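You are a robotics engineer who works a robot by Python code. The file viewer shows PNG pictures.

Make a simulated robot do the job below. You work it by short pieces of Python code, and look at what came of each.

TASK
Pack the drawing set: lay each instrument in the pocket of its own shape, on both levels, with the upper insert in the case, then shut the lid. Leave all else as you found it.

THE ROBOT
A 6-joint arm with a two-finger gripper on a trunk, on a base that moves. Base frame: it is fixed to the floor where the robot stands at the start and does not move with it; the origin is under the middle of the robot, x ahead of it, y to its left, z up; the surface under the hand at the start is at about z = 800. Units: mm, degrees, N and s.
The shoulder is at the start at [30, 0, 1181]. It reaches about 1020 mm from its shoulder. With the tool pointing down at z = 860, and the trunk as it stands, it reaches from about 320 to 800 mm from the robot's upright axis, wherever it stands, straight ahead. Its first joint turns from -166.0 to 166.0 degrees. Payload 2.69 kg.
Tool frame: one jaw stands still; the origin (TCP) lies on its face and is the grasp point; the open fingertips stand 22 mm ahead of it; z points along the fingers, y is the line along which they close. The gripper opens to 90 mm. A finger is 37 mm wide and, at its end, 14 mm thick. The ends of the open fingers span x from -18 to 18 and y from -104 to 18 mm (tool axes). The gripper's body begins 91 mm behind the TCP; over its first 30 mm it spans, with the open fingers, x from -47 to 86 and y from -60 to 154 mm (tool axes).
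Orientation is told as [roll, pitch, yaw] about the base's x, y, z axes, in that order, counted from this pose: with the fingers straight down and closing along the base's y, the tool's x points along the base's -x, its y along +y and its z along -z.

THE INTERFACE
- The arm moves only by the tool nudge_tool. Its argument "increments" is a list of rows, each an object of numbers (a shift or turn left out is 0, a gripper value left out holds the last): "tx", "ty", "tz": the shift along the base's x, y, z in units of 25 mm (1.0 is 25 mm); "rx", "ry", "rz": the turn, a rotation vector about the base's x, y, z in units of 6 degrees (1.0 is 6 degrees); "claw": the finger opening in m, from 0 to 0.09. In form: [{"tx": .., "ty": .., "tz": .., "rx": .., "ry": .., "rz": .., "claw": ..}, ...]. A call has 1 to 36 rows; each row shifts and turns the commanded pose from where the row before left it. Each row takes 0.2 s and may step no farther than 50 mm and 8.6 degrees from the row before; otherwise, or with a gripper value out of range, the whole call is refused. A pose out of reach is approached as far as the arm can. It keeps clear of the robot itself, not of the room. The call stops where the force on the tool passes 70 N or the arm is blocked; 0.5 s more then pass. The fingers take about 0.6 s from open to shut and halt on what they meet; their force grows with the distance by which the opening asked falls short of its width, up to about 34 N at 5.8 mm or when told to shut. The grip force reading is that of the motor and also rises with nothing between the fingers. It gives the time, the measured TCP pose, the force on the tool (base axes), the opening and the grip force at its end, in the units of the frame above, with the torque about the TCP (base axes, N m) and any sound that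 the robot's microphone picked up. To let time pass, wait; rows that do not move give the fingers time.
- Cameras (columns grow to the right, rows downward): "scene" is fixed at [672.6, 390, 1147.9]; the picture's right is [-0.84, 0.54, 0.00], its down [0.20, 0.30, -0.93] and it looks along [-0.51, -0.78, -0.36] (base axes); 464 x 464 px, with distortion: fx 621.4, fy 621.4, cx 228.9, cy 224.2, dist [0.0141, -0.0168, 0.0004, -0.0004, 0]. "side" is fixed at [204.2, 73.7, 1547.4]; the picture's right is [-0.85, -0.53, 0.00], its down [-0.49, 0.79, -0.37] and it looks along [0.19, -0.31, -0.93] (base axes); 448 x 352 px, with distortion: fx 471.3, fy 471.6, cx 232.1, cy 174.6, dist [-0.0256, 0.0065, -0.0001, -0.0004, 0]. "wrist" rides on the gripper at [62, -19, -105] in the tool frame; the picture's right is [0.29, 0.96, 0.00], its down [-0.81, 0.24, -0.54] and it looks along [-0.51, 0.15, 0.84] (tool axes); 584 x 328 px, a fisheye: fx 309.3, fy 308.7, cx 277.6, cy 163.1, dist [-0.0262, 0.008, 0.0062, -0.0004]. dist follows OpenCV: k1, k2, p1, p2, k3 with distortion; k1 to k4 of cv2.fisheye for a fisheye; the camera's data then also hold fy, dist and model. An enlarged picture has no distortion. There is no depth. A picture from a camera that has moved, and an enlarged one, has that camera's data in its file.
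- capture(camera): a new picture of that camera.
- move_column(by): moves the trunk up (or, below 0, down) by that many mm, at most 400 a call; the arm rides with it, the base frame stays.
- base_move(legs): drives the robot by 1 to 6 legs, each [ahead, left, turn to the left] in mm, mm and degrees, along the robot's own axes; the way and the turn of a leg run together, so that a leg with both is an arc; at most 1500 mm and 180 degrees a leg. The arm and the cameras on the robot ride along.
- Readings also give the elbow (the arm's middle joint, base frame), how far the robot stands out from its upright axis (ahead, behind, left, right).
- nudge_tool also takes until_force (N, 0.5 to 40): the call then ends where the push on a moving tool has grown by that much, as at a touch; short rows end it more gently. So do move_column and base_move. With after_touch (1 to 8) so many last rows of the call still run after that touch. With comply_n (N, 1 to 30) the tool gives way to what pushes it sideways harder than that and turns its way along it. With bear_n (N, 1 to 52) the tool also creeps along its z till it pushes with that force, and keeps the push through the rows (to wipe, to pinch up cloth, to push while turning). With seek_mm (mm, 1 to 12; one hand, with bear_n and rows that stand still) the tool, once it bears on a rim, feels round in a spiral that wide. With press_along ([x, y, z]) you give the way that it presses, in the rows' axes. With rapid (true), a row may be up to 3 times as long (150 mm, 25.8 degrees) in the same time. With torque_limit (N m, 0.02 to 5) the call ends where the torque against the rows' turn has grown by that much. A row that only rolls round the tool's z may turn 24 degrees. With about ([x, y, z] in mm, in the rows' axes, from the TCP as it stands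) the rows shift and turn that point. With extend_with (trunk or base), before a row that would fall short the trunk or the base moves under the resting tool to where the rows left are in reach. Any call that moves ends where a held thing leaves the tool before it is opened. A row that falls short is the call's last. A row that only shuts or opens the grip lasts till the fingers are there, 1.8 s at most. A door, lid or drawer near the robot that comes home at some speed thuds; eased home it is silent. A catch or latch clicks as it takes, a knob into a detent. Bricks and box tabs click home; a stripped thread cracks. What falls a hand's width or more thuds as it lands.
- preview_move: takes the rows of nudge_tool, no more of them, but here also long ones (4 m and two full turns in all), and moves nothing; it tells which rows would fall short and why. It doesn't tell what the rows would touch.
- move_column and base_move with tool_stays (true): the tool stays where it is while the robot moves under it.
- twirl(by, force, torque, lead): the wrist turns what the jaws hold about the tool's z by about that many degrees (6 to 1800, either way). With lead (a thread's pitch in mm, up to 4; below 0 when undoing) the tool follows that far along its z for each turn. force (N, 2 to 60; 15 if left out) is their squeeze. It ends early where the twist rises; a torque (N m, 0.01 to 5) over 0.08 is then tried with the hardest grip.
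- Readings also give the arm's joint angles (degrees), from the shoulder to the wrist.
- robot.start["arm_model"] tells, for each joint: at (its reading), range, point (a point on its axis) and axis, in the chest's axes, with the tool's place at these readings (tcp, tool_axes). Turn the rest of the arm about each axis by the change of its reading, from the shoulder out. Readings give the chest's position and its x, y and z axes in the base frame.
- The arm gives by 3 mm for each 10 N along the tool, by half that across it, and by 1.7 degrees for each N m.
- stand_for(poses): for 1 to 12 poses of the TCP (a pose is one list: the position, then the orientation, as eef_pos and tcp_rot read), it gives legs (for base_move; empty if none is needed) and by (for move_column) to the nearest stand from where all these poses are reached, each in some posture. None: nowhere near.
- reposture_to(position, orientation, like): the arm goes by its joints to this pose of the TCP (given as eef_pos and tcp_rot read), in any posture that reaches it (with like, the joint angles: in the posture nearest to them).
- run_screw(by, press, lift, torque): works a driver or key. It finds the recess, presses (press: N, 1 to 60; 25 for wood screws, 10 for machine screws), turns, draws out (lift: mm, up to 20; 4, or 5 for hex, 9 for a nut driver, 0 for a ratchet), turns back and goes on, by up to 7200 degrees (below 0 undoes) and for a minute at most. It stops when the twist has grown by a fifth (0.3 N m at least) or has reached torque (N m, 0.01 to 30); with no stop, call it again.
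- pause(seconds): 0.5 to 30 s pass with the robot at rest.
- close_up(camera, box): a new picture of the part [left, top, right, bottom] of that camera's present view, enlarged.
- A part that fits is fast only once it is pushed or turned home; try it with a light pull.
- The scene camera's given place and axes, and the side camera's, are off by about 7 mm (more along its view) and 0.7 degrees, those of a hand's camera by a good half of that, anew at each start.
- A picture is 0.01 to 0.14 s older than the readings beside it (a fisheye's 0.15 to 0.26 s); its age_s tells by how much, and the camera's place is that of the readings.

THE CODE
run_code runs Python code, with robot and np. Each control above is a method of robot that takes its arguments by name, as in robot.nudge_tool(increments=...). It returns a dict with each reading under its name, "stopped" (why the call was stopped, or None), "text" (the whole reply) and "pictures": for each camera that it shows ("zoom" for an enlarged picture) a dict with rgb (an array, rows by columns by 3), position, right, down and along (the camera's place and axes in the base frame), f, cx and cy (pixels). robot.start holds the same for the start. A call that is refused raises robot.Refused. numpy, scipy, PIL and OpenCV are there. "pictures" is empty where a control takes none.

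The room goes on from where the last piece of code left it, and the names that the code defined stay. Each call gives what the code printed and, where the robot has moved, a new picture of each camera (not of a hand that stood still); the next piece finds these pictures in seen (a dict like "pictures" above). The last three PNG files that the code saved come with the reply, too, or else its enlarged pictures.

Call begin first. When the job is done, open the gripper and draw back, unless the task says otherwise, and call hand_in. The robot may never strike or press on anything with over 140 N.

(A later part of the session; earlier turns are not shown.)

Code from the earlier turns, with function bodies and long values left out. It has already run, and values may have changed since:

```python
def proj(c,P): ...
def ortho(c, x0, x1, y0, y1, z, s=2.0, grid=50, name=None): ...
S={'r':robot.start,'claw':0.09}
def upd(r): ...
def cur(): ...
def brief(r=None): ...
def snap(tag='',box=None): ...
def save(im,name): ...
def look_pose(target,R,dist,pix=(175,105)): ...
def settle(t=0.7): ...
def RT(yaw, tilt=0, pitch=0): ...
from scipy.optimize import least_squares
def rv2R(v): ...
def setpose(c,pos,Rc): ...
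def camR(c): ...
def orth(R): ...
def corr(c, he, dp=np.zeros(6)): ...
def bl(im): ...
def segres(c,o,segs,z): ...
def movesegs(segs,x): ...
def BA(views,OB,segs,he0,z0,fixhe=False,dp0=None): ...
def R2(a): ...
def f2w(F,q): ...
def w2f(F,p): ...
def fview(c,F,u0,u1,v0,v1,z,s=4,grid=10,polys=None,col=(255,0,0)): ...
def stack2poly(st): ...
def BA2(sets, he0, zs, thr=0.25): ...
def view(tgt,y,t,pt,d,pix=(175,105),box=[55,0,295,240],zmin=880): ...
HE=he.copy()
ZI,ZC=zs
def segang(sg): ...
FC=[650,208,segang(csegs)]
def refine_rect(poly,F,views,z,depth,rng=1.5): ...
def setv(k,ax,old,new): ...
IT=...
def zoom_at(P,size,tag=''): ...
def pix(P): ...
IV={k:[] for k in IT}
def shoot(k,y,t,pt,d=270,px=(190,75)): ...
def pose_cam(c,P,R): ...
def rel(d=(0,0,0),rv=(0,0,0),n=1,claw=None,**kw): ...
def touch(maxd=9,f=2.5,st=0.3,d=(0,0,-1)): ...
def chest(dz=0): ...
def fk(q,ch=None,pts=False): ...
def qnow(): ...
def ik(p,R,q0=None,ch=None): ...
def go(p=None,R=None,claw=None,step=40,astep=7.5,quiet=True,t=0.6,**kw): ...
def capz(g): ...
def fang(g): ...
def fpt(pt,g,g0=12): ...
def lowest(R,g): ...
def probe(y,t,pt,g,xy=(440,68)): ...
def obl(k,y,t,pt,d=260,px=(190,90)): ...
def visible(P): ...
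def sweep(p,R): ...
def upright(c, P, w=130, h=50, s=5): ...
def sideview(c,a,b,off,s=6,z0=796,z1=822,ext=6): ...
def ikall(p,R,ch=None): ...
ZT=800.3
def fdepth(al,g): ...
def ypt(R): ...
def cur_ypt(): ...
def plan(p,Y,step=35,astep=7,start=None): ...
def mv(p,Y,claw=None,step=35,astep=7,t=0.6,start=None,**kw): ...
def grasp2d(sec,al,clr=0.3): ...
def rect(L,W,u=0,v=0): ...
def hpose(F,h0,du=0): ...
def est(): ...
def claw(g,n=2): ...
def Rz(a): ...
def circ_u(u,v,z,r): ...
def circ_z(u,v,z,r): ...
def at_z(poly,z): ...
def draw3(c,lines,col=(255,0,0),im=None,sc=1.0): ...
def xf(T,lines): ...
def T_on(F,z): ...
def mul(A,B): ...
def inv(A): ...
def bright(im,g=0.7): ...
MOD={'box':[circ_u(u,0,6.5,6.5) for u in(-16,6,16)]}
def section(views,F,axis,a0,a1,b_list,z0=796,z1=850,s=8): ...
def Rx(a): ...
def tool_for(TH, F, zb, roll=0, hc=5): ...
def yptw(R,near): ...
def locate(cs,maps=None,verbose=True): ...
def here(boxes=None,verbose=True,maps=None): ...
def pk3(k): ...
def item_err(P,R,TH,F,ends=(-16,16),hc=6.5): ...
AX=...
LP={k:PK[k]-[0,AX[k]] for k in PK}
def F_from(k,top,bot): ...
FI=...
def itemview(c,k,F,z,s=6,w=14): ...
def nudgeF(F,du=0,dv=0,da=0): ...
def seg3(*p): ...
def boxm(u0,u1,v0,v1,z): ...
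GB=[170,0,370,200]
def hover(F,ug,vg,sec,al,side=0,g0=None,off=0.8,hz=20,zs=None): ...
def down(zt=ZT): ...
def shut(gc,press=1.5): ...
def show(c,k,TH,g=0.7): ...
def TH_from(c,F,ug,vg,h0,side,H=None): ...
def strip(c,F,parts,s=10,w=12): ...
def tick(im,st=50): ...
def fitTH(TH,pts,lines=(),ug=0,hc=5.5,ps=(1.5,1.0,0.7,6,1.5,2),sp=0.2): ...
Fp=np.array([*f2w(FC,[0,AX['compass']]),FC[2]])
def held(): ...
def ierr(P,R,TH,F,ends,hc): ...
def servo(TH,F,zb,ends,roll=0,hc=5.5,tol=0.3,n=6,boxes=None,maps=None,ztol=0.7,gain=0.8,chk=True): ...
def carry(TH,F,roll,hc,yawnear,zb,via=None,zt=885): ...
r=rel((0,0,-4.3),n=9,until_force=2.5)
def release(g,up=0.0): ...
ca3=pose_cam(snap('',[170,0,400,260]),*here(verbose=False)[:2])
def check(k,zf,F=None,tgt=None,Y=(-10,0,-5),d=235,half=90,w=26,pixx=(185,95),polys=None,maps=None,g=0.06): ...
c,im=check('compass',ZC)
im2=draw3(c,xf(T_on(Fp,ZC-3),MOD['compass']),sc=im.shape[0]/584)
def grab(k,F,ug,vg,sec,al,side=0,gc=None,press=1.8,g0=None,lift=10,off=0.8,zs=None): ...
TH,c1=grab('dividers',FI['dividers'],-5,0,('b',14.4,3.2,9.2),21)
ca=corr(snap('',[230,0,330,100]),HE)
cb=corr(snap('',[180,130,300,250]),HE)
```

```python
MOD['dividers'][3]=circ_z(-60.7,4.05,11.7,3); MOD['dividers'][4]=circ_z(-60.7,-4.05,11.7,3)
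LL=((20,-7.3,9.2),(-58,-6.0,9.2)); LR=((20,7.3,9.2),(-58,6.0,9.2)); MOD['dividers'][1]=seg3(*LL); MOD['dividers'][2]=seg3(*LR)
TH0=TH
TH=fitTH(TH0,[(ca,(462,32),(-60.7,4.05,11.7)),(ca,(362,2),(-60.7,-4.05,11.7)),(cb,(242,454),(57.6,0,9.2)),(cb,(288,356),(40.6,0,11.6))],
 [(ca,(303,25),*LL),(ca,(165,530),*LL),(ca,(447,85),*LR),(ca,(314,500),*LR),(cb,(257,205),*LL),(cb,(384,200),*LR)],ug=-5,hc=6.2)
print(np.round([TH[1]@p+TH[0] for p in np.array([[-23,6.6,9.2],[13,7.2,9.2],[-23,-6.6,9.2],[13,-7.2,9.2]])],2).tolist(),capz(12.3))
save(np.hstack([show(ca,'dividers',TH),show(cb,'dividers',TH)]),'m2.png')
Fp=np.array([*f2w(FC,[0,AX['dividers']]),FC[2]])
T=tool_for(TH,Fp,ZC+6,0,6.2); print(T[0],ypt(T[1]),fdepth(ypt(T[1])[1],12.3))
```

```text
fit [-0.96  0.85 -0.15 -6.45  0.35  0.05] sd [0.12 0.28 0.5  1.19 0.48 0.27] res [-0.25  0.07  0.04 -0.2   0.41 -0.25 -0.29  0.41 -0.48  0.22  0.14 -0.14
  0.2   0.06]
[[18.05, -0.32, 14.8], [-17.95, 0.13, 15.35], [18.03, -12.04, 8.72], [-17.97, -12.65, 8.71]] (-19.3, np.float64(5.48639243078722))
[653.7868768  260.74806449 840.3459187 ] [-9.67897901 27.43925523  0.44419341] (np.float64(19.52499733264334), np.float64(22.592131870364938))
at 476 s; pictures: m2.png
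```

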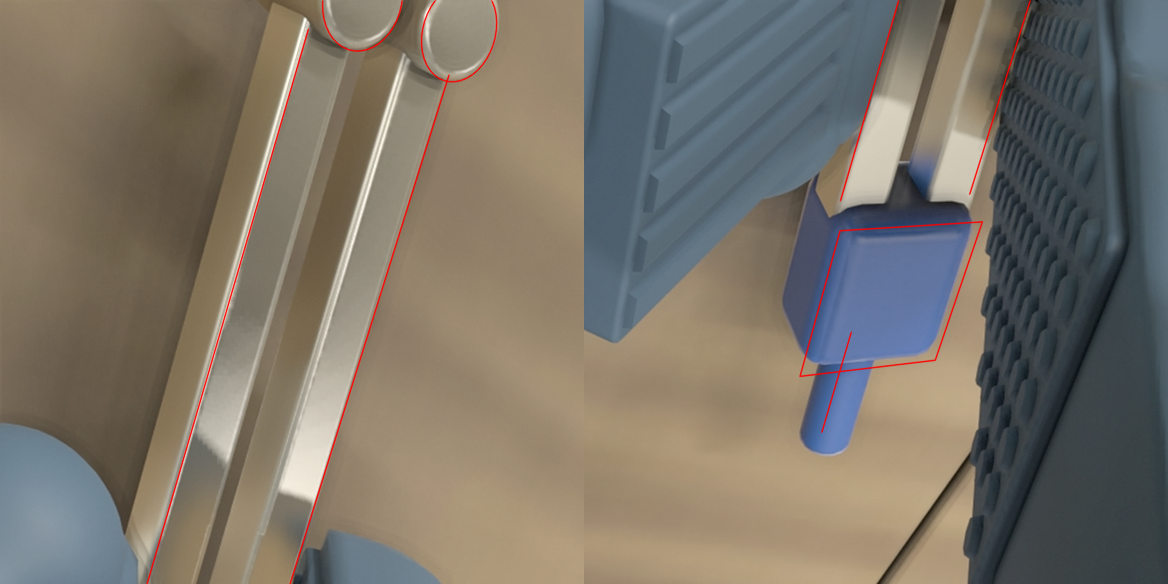

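```python
def zb_for(TH,F,roll,hc,ztop=None,clr=1.3):
    ztop=ZC if ztop is None else ztop
    T=tool_for(TH,F,ztop,roll,hc); need=ztop+max(fdepth(ypt(T[1])[1],S['r']['finger_gap']))+clr
    return ztop+need-T[0][2]
def put(TH,F,ends,roll,hc,yawnear,via=None,ztop=None,clr=1.4,tol=0.4,maps=None,zt=885,zmin=None):
    zb=zb_for(TH,F,roll,hc,ztop,clr); 
    if zmin is not None: zb=max(zb,zmin)
    print('zb',round(zb-(ztop or ZC),2))
    carry(TH,F,roll,hc,yawnear,zb+3.5,via,zt)
    servo(TH,F,zb+3.5,ends,roll,hc,tol=tol+.1,n=4,maps=maps,ztol=1)
    r=rel((0,0,-3.3),n=7,until_force=3); print(r['stopped']); settle(); held()
    return servo(TH,F,zb,ends,roll,hc,tol=tol,n=6,maps=maps,ztol=0.8)
P,R,cs=put(TH,Fp,(-77,57),-2.5,6.2,-10)
brief()
ca2=pose_cam(snap('',[230,0,330,100]),P,R); cb2=pose_cam(snap('',[180,130,300,250]),P,R)
save(np.hstack([draw3(c,[pk3('dividers')],(0,255,0),show(c,'dividers',TH)) for c in (ca2,cb2)]),'m2.png')
```

```text
zb 0.22
t 485.7 pos [654.0, 260.7, 838.0] rot [25.3, -0.6, -9.4] F [-0.1, -0.4, -1.0] T [0.01, -0.02, 0.01] gap 12.3 gf 10.8 stop None
  err [[0.57, -0.73, -0.15], [0.57, -0.3, 0.38]] rv [-0.29  0.28 -0.18] (365, 0.12)
  err [[0.05, -0.24, -0.81], [0.05, 0.17, -0.25]] rv [-0.3   0.3  -0.18] (366, 0.11)
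None
  err [[-1.0, -0.17, -0.57], [-1.0, 0.23, 0.08]] rv [-0.32  0.33 -0.17] (342, 0.09)
  err [[0.03, 0.03, -0.8], [0.03, 0.46, -0.29]] rv [-0.28  0.27 -0.18] (344, 0.1)
  err [[0.22, 0.79, -0.41], [0.22, 0.03, 0.05]] rv [-0.23  0.24  0.32] (359, 0.11)
  err [[-0.12, -0.23, 0.35], [-0.13, 0.18, 0.78]] rv [-0.18  0.22 -0.17] (361, 0.1)
t 492.9 pos [653.4, 262.6, 835.8] rot [25.2, -0.6, -9.4] F [0.4, -0.4, -0.4] T [-0.02, 0.0, 0.0] gap 12.3 gf 11.0 stop None
at 493 s; pictures: scene, wrist, side, m2.png
```

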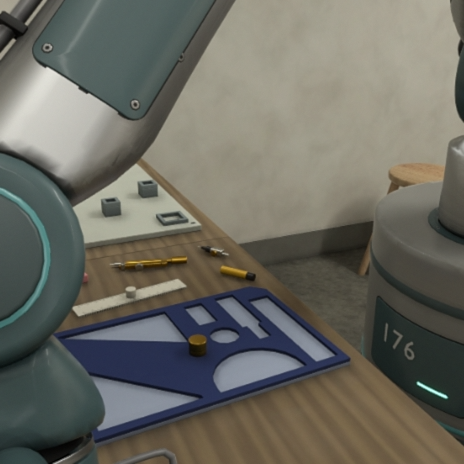

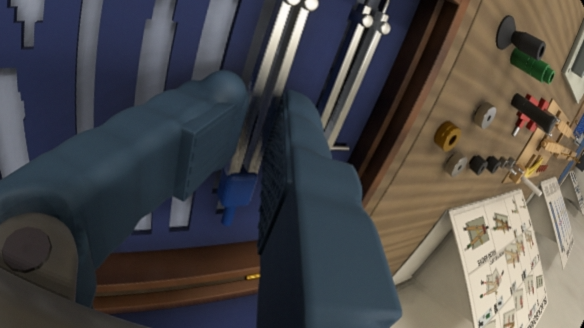

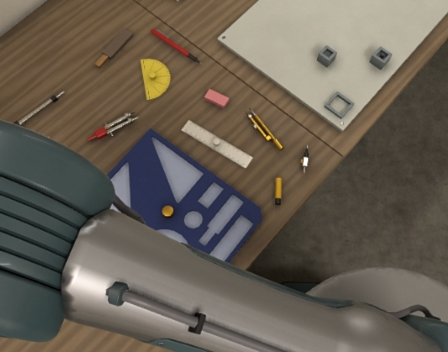

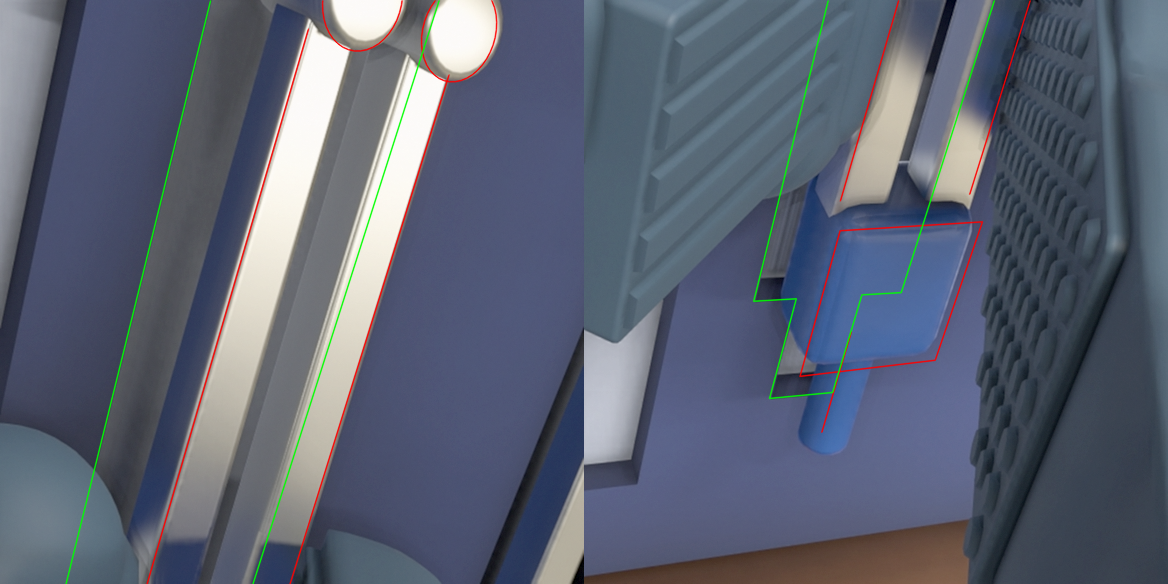

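```python
release(15.8)
rel((0,0,6),n=3); rel((0,0,40),n=2); settle()
c,im=check('dividers',ZC)
im2=draw3(c,xf(T_on(Fp,ZC-4),MOD['dividers']),sc=im.shape[0]/584)
save(np.hstack([im,im2[:im.shape[0]]]),'m2.png')
```

```text
t 493.7 pos [653.9, 261.3, 835.8] rot [25.1, -0.5, -9.4] F [1.3, 0.7, 1.9] T [0.03, -0.01, -0.02] gap 14.7 gf 0.1 stop None
at 499 s; pictures: scene, wrist, side, m2.png
```

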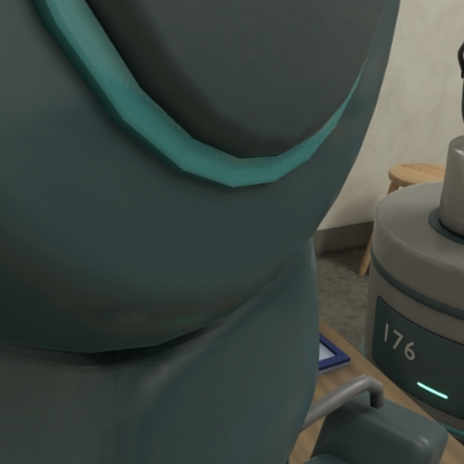

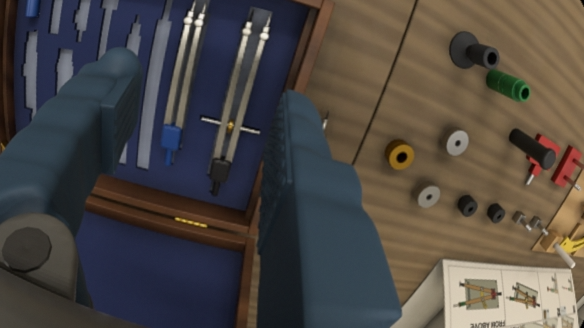

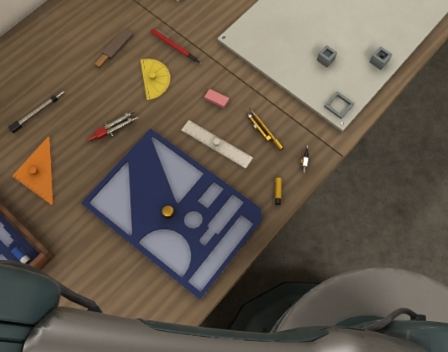

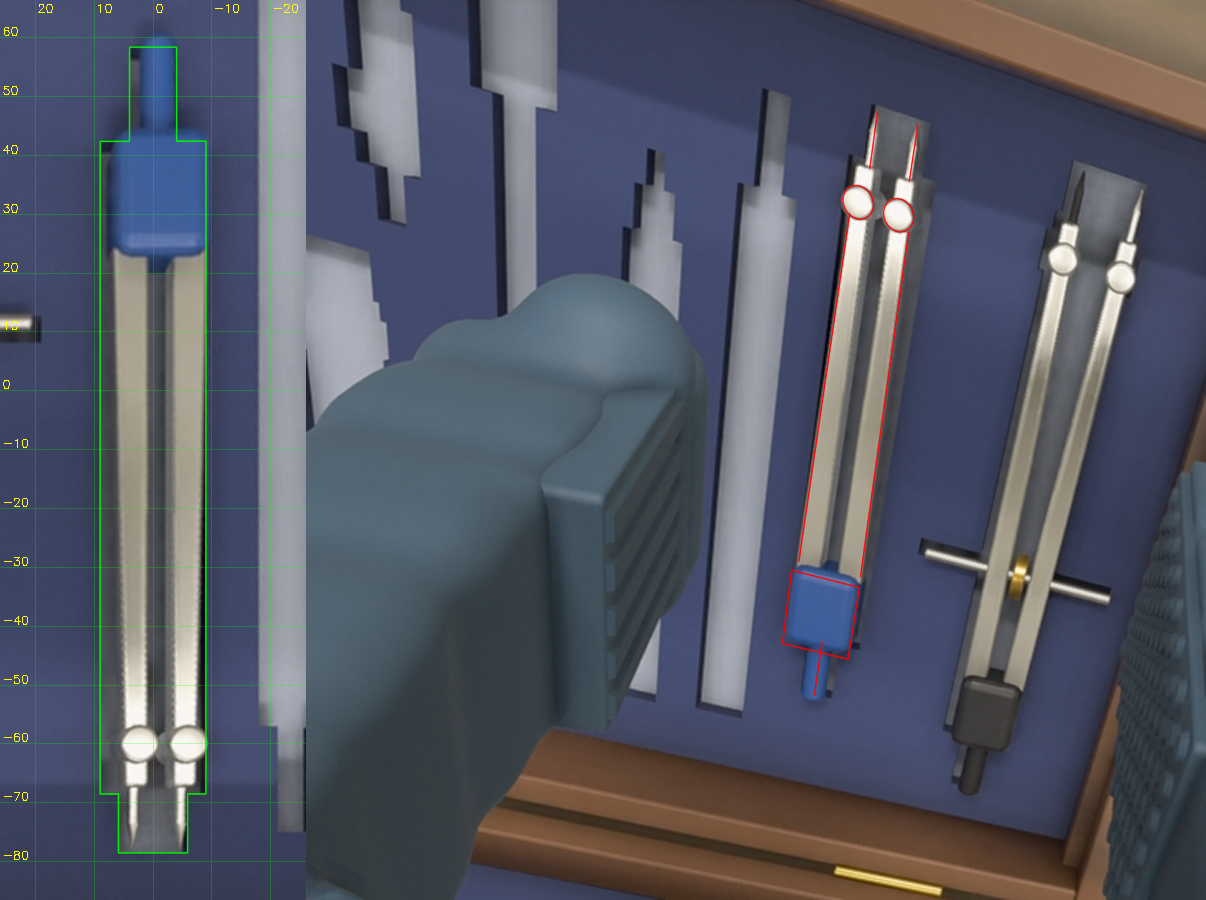

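```python
for r_ in [5,4.6]:
  for clr in [0.3,0,-0.4]:
    print('r',r_,'clr',clr)
    for al in [28,30,32,34,36,38,42,46]:
        G=grasp2d(('c',r_,r_),al,clr)
        if G['g']>-0.8: print('   ',al,'g %.1f H %.1f h0 %.1f beta %.0f half %.1f cf %.1f cm %.1f'%(G['g'],G['H'],G['h0'],G['beta'],(al+G['beta'])/2,G['cf'],G['cm']))
c=IV['red'][1]
save(np.vstack([sideview(c,(657,-350.5),(528,-337),0,s=7),sideview(IV['green'][0],f2w(FI['green'],[72,0]),f2w(FI['green'],[-75,0]),0,s=6)]),'m1.png')
print(c['position'])
```

```text
r 5 clr 0.3
    36 g 1.9 H 18.2 h0 3.4 beta 35 half 35.5 cf 0.4 cm 0.3
    38 g 1.0 H 17.9 h0 3.7 beta 37 half 37.7 cf 0.6 cm 0.3
    42 g -0.7 H 17.2 h0 4.3 beta 42 half 41.9 cf 0.9 cm 0.3
r 5 clr 0
    34 g 3.1 H 18.3 h0 3.0 beta 31 half 32.4 cf 0.1 cm 0.0
    36 g 2.2 H 18.1 h0 3.4 beta 33 half 34.7 cf 0.3 cm 0.0
    38 g 1.4 H 17.9 h0 3.8 beta 35 half 36.7 cf 0.6 cm 0.0
    42 g -0.3 H 17.3 h0 4.3 beta 40 half 40.9 cf 1.0 cm 0.0
r 5 clr -0.4
    32 g 4.3 H 18.3 h0 2.4 beta 26 half 29.1 cf -0.4 cm -0.4
    34 g 3.5 H 18.3 h0 2.9 beta 29 half 31.3 cf 0.0 cm -0.4
    36 g 2.7 H 18.2 h0 3.4 beta 31 half 33.4 cf 0.4 cm -0.4
    38 g 1.9 H 18.0 h0 3.8 beta 33 half 35.5 cf 0.7 cm -0.4
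    42 g 0.3 H 17.5 h0 4.5 beta 37 half 39.5 cf 1.1 cm -0.4
r 4.6 clr 0.3
r 4.6 clr 0
r 4.6 clr -0.4
[ 434.28500001 -255.79418718  987.11220284]
at 499 s; pictures: m1.png
```

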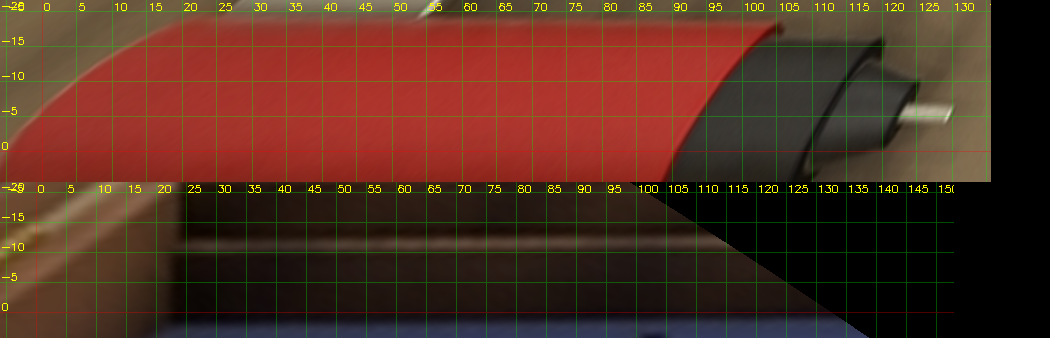

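```python
MOD['red']=[circ_u(u,0,5,r) for u,r in[(-24.5,5),(-41,4.3),(-50,2),(66,5)]]+[seg3([-50,0,5],[-57,0,5]),boxm(32,64,-8,-5.3,6.5),seg3([-24.5,5,5],[66,5,5]),seg3([-24.5,-5,5],[66,-5,5])]
def grab_thin(F,ug,vg,sec,al,side,g0,gc,f=9,lift=4,off=0.3,zs=None,hov=True):
    if hov: hover(F,ug,vg,sec,al,side,g0=g0,off=off,zs=zs)
    K=S['pick']; down()
    r=rel((0,0,-4.5),n=9,until_force=f); print(r['stopped']); settle(); brief(); c0=corr(snap('',GB),HE); print('H pressed',round(c0['P'][2]-ZT,1))
    r=upd(robot.nudge_tool(increments=[{'tz':-1.2/25},{},{'claw':gc/1000},{},{},{}])); brief(); settle()
    c1=corr(snap('',GB),HE); print('H at grip',round(c1['P'][2]-ZT,1))
    r=rel((0,0,lift+2),n=6); print(r['stopped']); settle(); brief()
    return TH_from(c1,F,ug,vg,K['G']['h0'],side),c0,c1
FI['red']=nudgeF(FI['red'],0,0.3)
mv([600,0,930],[-6,20])
hover(FI['red'],8,0,('c',5,5),36,0,g0=5.5,off=0.3)
S['pick']['al']=34.5
TH,c0,c1=grab_thin(FI['red'],8,0,('c',5,5),34.5,0,5.5,1.0,hov=False)
c2=corr(snap('',GB),HE)
save(np.hstack([show(c,'red',TH) for c in (c0,c1,c2)]),'m2.png')
```

```text
{'g': 1.9, 'H': 18.2, 'h0': 3.4, 'beta': 35.0, 'cz': 11.9, 'cf': 0.4, 'cm': 0.3} g0 5.5
touch True H 21.5 expected 21.2 xy err [0.9 1.1] F [0.4, -0.5, 0.5]
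None
t 517.3 pos [594.3, -344.1, 819.4] rot [34.2, -0.1, -5.6] F [-2.2, -2.0, 8.2] T [-0.08, 0.13, -0.01] gap 4.3 gf 0.1 stop None
H pressed 19.5
t 518.9 pos [594.5, -343.2, 818.1] rot [34.4, -0.1, -5.6] F [0.1, 0.0, 9.3] T [0.03, 0.05, -0.02] gap 2.4 gf 31.0 stop None
H at grip 18.7
None
t 522.0 pos [593.6, -344.9, 821.2] rot [34.3, 0.1, -5.4] F [0.1, -0.1, 0.7] T [0.01, 0.0, -0.03] gap 2.4 gf 31.4 stop None
at 522 s; pictures: scene, wrist, side, m2.png
```

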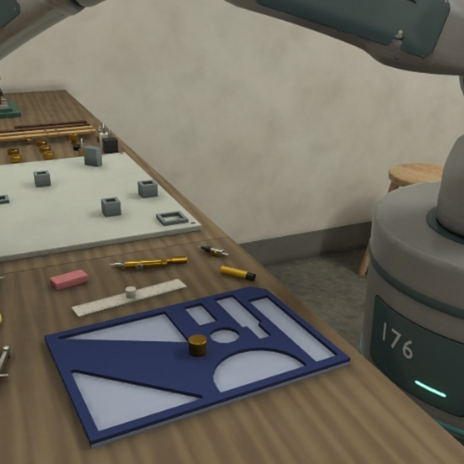

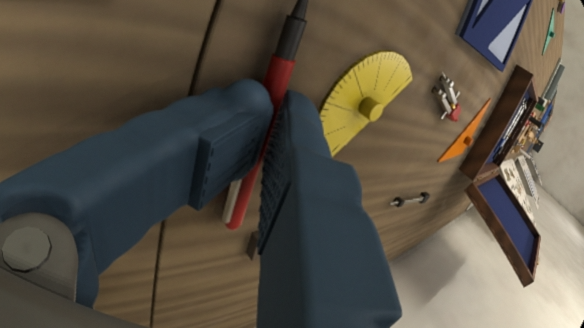

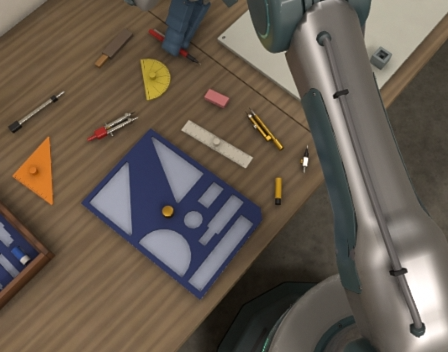

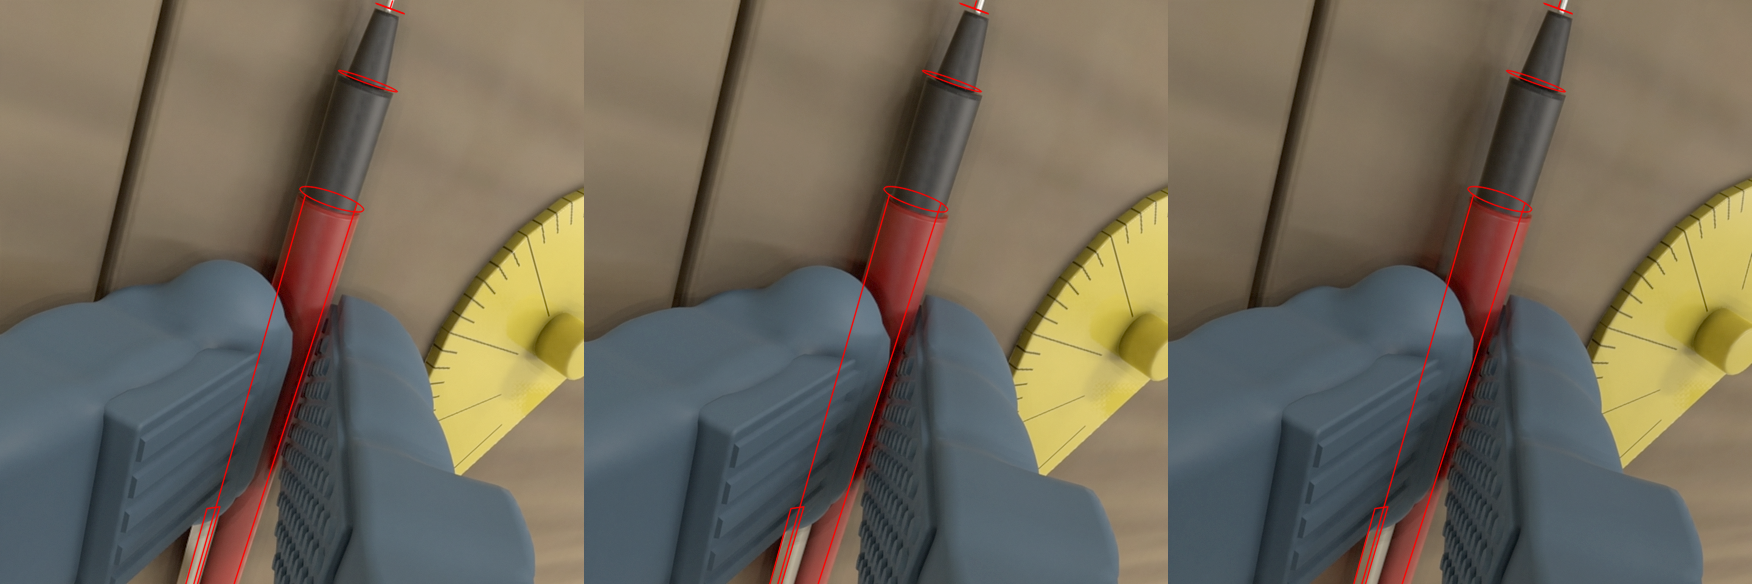

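```python
r=rel((0,0,4),n=4); print(r['stopped']); settle(8); brief()
ca=corr(snap('',[230,0,330,100]),HE); cb=corr(snap('',[180,140,290,250]),HE)
save(np.hstack([show(ca,'red',TH),show(cb,'red',TH)]),'m2.png')
save(strip(IV['red'][0],FI['red'],[(-62,-32,5),(-45,-15,5),(25,55,5),(48,78,5)]),'m1.png')
```

```text
None
t 531.2 pos [593.1, -343.7, 825.0] rot [34.4, 0.0, -5.6] F [-0.1, -0.7, 0.1] T [0.0, 0.03, 0.01] gap 2.4 gf 31.1 stop None
at 531 s; pictures: scene, wrist, side, m2.png, m1.png
```

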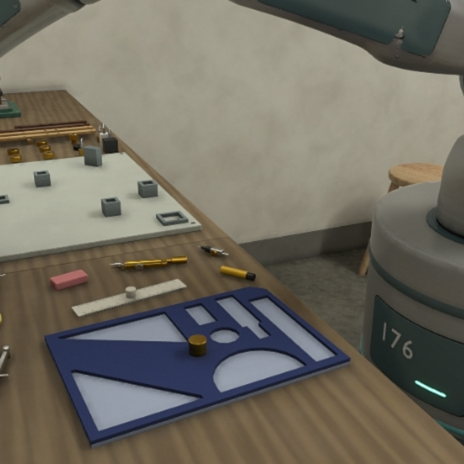

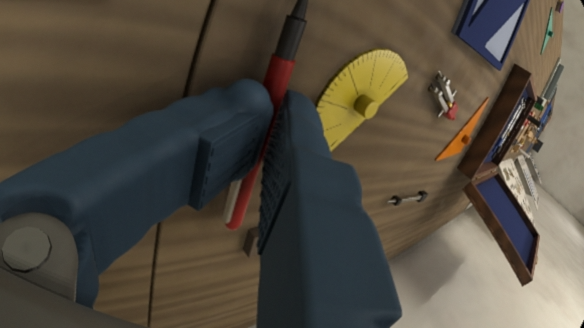

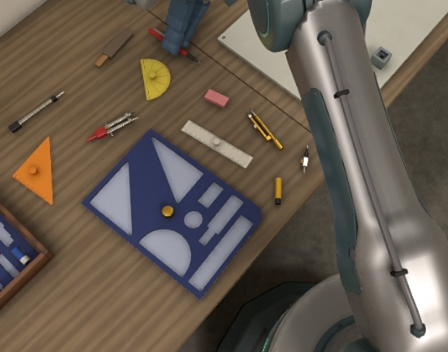

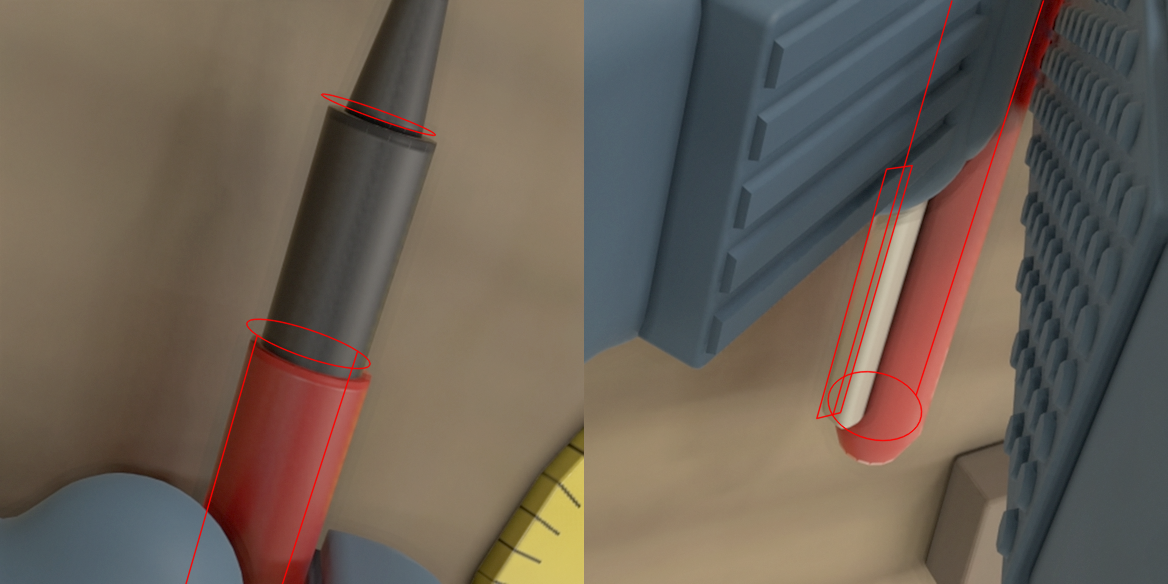

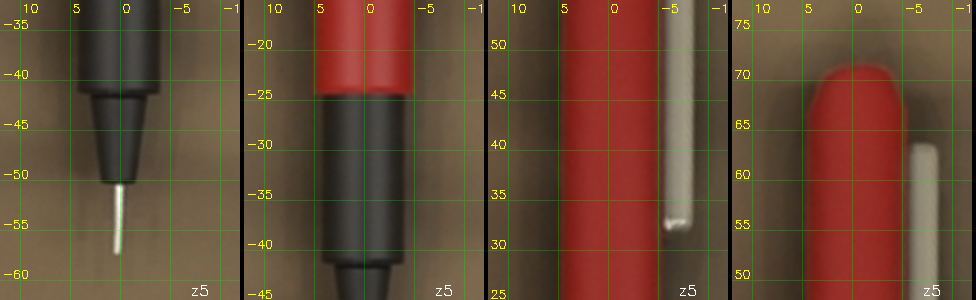

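```python
def fitTH(TH,pts,lines=(),ug=0,hc=5.5,ps=(1.5,1.0,1.0,6,1.5,2),sp=0.2,face=()):
    c0=np.array([ug,0,hc])
    def mk(x): Rr=rv2R(x[3:]); return mul(TH,(c0-Rr@c0+x[:3],Rr))
    def f(x):
        T=mk(x); r=[]
        for c,uv,X in pts:
            Tw=mul((c['P'],c['R']),T); W=Tw[1]@np.array(X,float)+Tw[0]; s=np.linalg.norm(W-c['position'])/c['f']
            r+=list((proj(c,W)-uv)*s/sp)
        for c,uv,A,B in lines:
            Tw=mul((c['P'],c['R']),T); W=np.array([A,B],float)@Tw[1].T+Tw[0]; s=np.linalg.norm(W.mean(0)-c['position'])/c['f']
            a,b=proj(c,W); e=(b-a)/np.linalg.norm(b-a); d=np.array(uv)-a; r.append((e[0]*d[1]-e[1]*d[0])*s/sp)
        for X,y in face: r.append(((T[1]@np.array(X,float)+T[0])[1]-y)/0.25)
        return np.r_[r,x/np.array(ps)]
    s=least_squares(f,np.zeros(6)); print('fit',np.round(s.x,2),'sd',np.round(np.sqrt(np.diag(np.linalg.inv(s.jac.T@s.jac))),2),'res',np.round(s.fun[:-6]*sp,2))
    return mk(s.x)
TH0=TH
TH=fitTH(TH0,[(ca,(382.5,125),(-41.1,0,5)),(ca,(311,359),(-24.4,0,5)),(cb,(286,458),(70.7,0,6))],[(cb,(296.5,431),(40,0,5),(70,0,5))],ug=8,hc=5,ps=(1.5,1,1,0.1,1,2),face=[((-10,0,5),-4.9),((26,0,5),-4.9)])
Fp=np.array([*f2w(FC,[0,AX['red']]),FC[2]])
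T=tool_for(TH,Fp,ZC+6,0,5); print(T[0],ypt(T[1]),fdepth(ypt(T[1])[1],2.4))
MOD['red']=[circ_u(u,0,5,r) for u,r in[(-24.4,5),(-41.1,4.15),(-50,1.8),(66,5)]]+[seg3([-50,0,5],[-57,0,5]),boxm(32,64,-8,-5.3,6.5)]
save(np.hstack([show(ca,'red',TH),show(cb,'red',TH)]),'m2.png')
P,R,cs=put(TH,Fp,(-57,70),0,5,-10,zt=870)
brief()
ca2=pose_cam(snap('',[230,0,330,100]),P,R); cb2=pose_cam(snap('',[180,140,290,250]),P,R)
save(np.hstack([draw3(c,[pk3('red')],(0,255,0),show(c,'red',TH)) for c in (ca2,cb2)]),'m2.png')
```

```text
fit [ 0.59 -0.55  1.57  0.   -0.14  0.18] sd [0.18 0.43 0.54 0.1  0.42 0.35] res [-0.16 -0.01 -0.1  -0.09  0.28  0.08 -0.57  0.3   0.38]
[658.20343016 210.52919712 834.8047173 ] [-9.77600983e+00  3.43594016e+01 -3.10982639e-02] (np.float64(18.161299493924734), np.float64(17.844102689802067))
zb 2.48
t 533.9 pos [597.9, -316.3, 868.3] rot [34.4, -0.1, -5.6] F [0.0, 0.2, -0.4] T [-0.01, 0.01, -0.03] gap 0.0 gf 19.7 stop stopped in row 3: the held thing left the tool; the commanded pose is now the measured one
t 547.4 pos [658.2, 209.7, 836.3] rot [34.5, -0.1, -9.9] F [0.0, -0.5, 0.0] T [0.0, 0.03, 0.02] gap 0.0 gf 19.9 stop None
  err [[-0.31, -1.14, 0.56], [-0.31, -1.73, 0.92]] rv [-0.05  0.17  0.27] (379, 0.1)
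  err [[-0.23, 0.48, -0.23], [-0.23, 1.01, -0.04]] rv [ 0.    0.09 -0.24] (381, 0.1)
  err [[0.2, 0.74, 0.39], [0.2, 0.17, 0.46]] rv [0.04 0.03 0.26] (376, 0.1)
  err [[-0.99, -0.67, 0.54], [-0.99, -0.12, 0.55]] rv [ 0.06 -0.01 -0.25] (381, 0.09)
  err [[-0.17, 0.5, -0.16], [-0.17, -0.1, 0.17]] rv [-0.33  0.21  0.27] (376, 0.1)
None
  err [[0.43, 0.03, -0.23], [0.43, -0.55, 0.06]] rv [-0.33  0.19  0.26] (374, 0.1)
  err [[0.13, -0.45, -0.62], [0.13, 0.04, -0.41]] rv [-0.3   0.15 -0.22] (379, 0.1)
  err [[-0.36, 0.2, 0.03], [-0.36, -0.4, 0.13]] rv [-0.25  0.09  0.27] (376, 0.1)
  err [[0.26, 0.26, 0.31], [0.26, 0.8, 0.25]] rv [-0.22  0.01 -0.25] (385, 0.11)
  err [[-0.16, 0.34, -0.12], [-0.17, 0.9, -0.18]] rv [-0.22  0.01 -0.25] (383, 0.11)
  err [[-0.12, -0.32, -0.47], [-0.12, -0.89, -0.64]] rv [-0.19 -0.05  0.26] (377, 0.1)
  err [[-0.51, -0.23, 0.08], [-0.51, -0.81, -0.07]] rv [-0.19 -0.04  0.26] (380, 0.1)
t 562.4 pos [658.5, 208.8, 829.7] rot [34.6, 0.2, -9.9] F [0.9, 0.7, 0.2] T [-0.01, -0.01, -0.02] gap 0.0 gf 19.8 stop None
at 562 s; pictures: scene, wrist, side, m2.png
```

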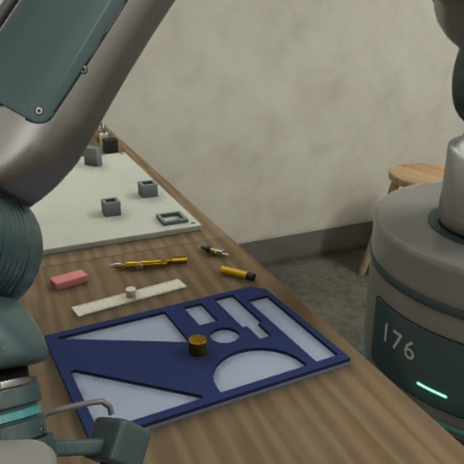

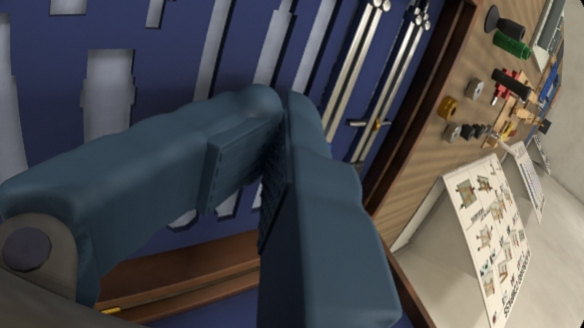

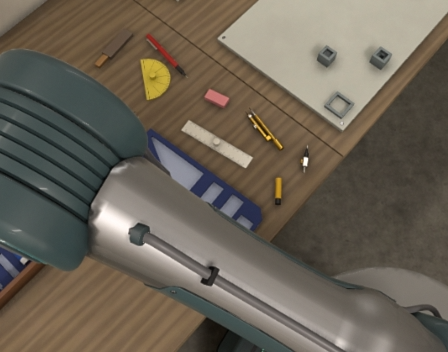

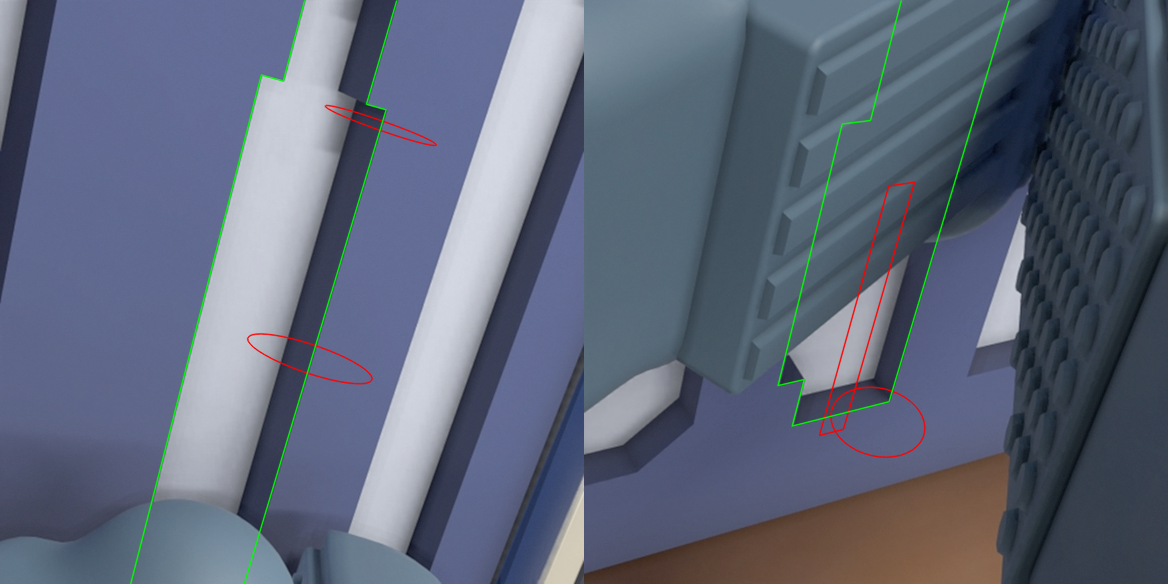

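```python
def held():
    r=S['r']; g=S.get('gheld')
    if r['grasp_force']<3 or r['finger_gap']<0.6 or (g is not None and r['finger_gap']<g-1.0) or 'left the tool' in str(S.get('stop')):
        raise RuntimeError(f"grip lost: gap {r['finger_gap']} force {r['grasp_force']}")
rel((0,0,10),n=3); rel((0,0,50),n=2); settle()
mv([600,0,930],[-6,10],claw=0.06)
IT['red']=(595,-325,170)
def shoot(k,y,t,pt,d=250,px=(190,75)):
    x_,y_,sz=IT[k]; R=RT(y,t,pt); p=look_pose([x_,y_,804],R,d,px); assert p[2]>880,p
    mv(p,[y,t,pt],claw=0.07); c=corr(zoom_at([x_,y_,804],sz,k),HE); IV[k].append(c); return c
c=shoot('red',0,0,-10)
save(ortho(c,515,685,-380,-210,ZT+5,4.5,grid=20),'m1.png')
```

```text
at 572 s; pictures: scene, wrist, side, m1.png
```

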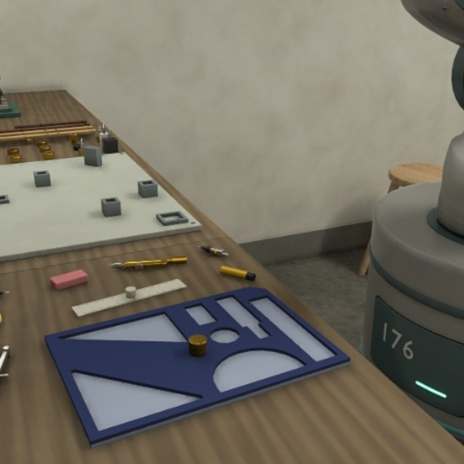

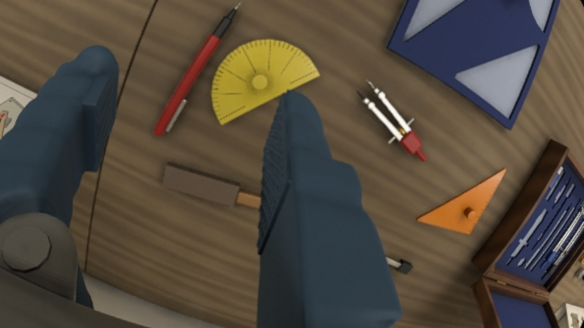

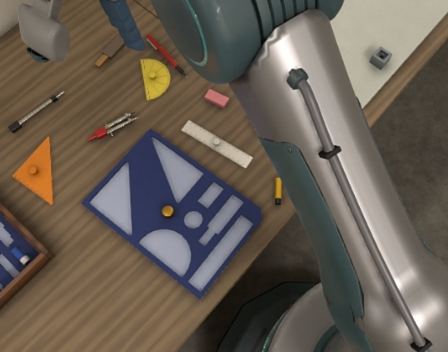

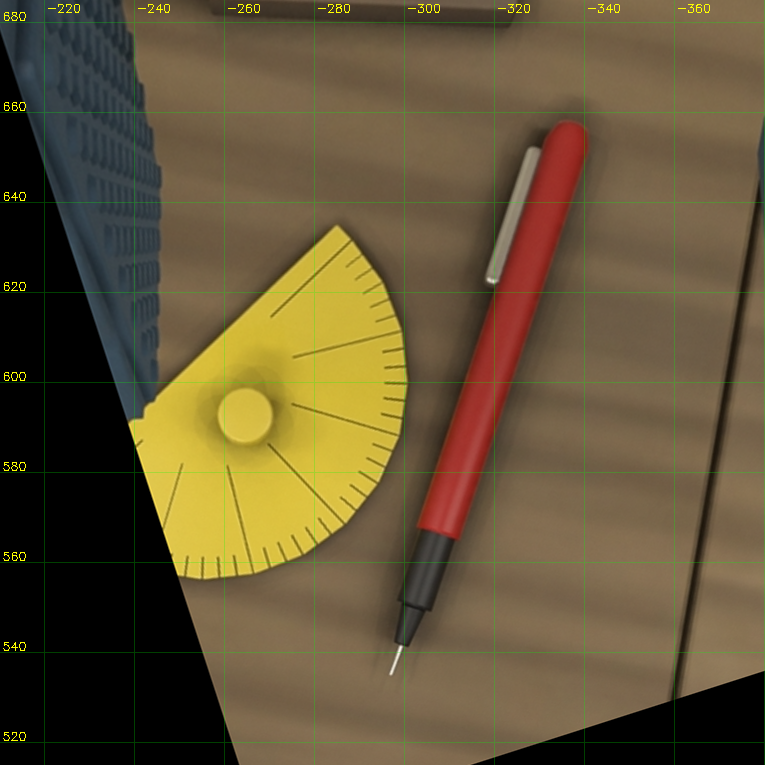

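```python
FI['red']=F_from('red',(658,-337.3),(535,-297)); F=FI['red']; print(F)
yaw=F[2]+90   # tool x across the pen; fixed finger's body toward the tip end
xy=f2w(F,[8,8])
mv([*xy,880],[yaw,0],claw=0.004)
mv([*xy,ZT+10+22+4],[yaw,0],step=12)
r=touch(8,f=1.8); print(r['stopped']); settle(); brief(); print(est()[0][2]-ZT-22)
c0=snap('',[150,0,450,300])
d=R2(F[2])@[0,-1]
r=rel((*(d*16),0),n=8,bear_n=2); brief(); c1=snap('',[150,0,450,300])
save(np.hstack([bright(c0['rgb']),bright(c1['rgb'])]),'m1.png')
```

```text
[ 589.9171336  -314.99317467  -18.14098332]
stopped in row 17: the force on the tool changed by as much as was asked; the commanded pose now lies on the row's line, as far along as the tool got
t 582.0 pos [600.2, -309.0, 832.6] rot [0.2, 0.0, 72.1] F [-0.8, -0.8, -0.2] T [0.02, -0.03, -0.02] gap 3.3 gf 0.1 stop None
10.364502041796868
t 583.9 pos [595.4, -324.9, 831.5] rot [0.1, 0.0, 72.1] F [0.7, -0.5, 0.8] T [-0.02, 0.02, -0.02] gap 3.3 gf 0.1 stop None
at 584 s; pictures: scene, wrist, side, m1.png
```

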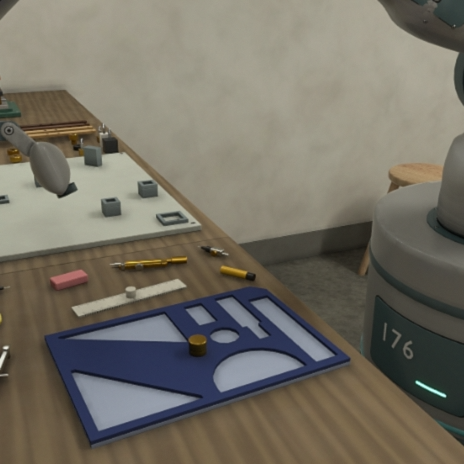

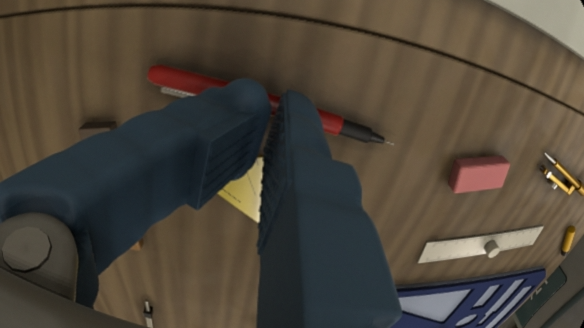

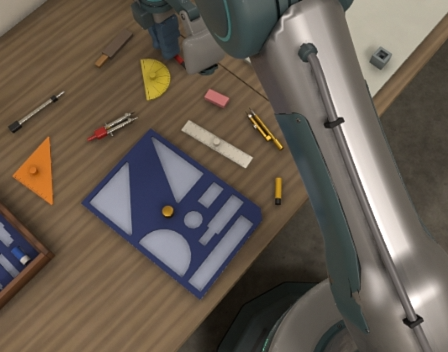

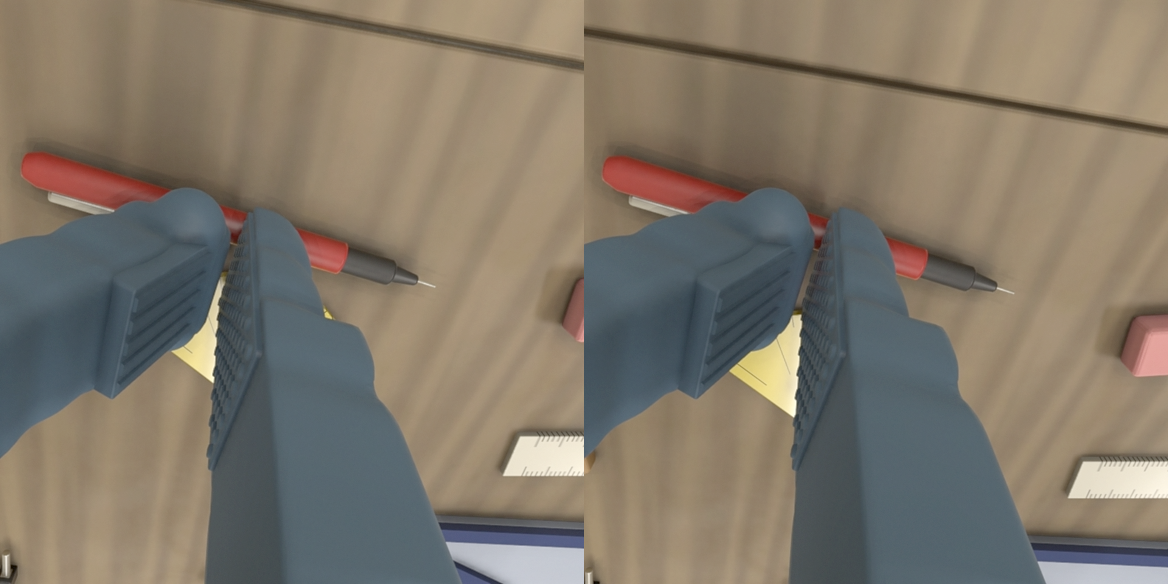

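```python
rel((0,0,8),n=2); rel((0,0,40),n=2); settle()
IT['red']=(592,-333,150)
mv([590,-320,900],[10,0])
c=shoot('red',0,0,-10,d=215)
im1=ortho(c,520,670,-380,-280,ZT+5,4,grid=20)
R=RT(-18,0,15); p=look_pose([632,-345,805],R,215,(200,200)); print(p)
p[2]=max(p[2],850); mv(p,[-18,0,15]); c2=corr(zoom_at([632,-345,805],60),HE)
save(np.hstack([im1[:584],bright(c2['rgb'])]),'m1.png'); print(c2['position'])
```

```text
[ 554.51427465 -286.63155007  838.8777115 ]
[ 472.40028004 -276.9569947   939.51625633]
at 593 s; pictures: scene, wrist, side, m1.png
```

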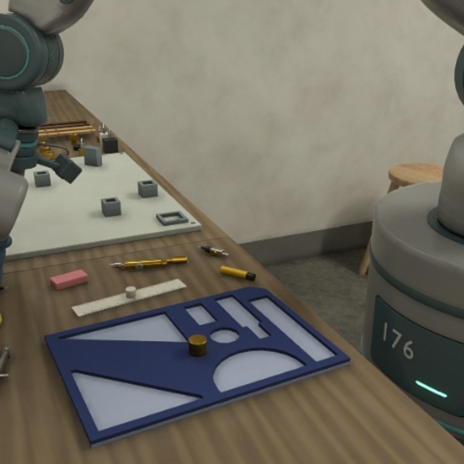

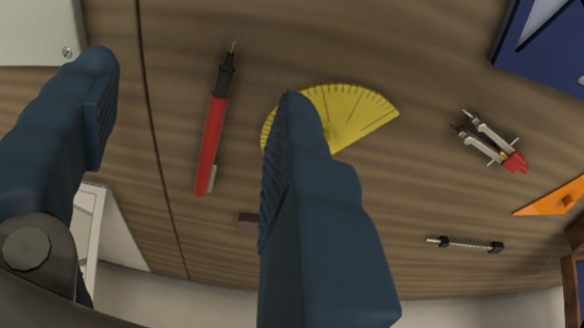

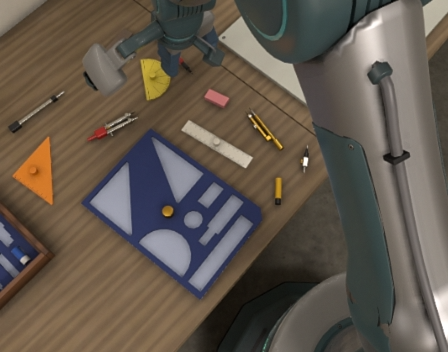

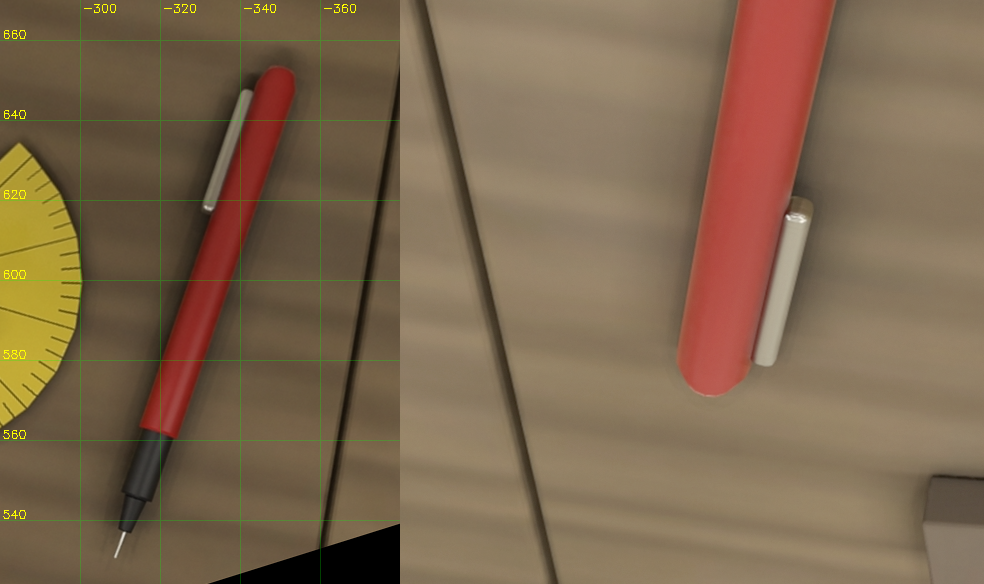

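```python
FI['red']=F_from('red',(653.5,-350),(531,-308.8)); F=FI['red']; print(F)
yaw=F[2]+90; R=RT(yaw,0,15); d=R2(F[2])@[0,-1]
cp=np.array([*f2w(F,[5,-1.3]),ZT+9.9]); p=cp-R@[10,4,22]
mv([570,-300,890],[10,0,0]); mv([*p[:2],885],[yaw,0,15],claw=0.004)
mv(p+[0,0,4],[yaw,0,15],step=12)
r=touch(8,f=1.8); print(r['stopped']); settle(); brief(); print(est()[0]-p)
c0=snap('',[150,0,450,300])
r=rel((*(d*16),-2),n=12,bear_n=2.5); brief(); c1=snap('',[150,0,450,300])
save(np.hstack([bright(c0['rgb']),bright(c1['rgb'])]),'m1.png')
```

```text
[ 585.68420576 -327.1917492   -18.58915779]
stopped in row 23: the force on the tool changed by as much as was asked; the commanded pose now lies on the row's line, as far along as the tool got
t 606.6 pos [595.7, -327.5, 834.7] rot [-0.1, -14.9, 71.3] F [0.8, -0.6, 2.0] T [-0.01, 0.0, 0.0] gap 4.6 gf 0.0 stop None
[0.80708601 0.35831444 0.47852979]
t 609.3 pos [588.8, -341.4, 832.7] rot [-0.1, -15.0, 71.4] F [-0.2, -0.7, 2.2] T [0.01, -0.01, 0.0] gap 4.6 gf 0.1 stop None
at 609 s; pictures: scene, wrist, side, m1.png
```

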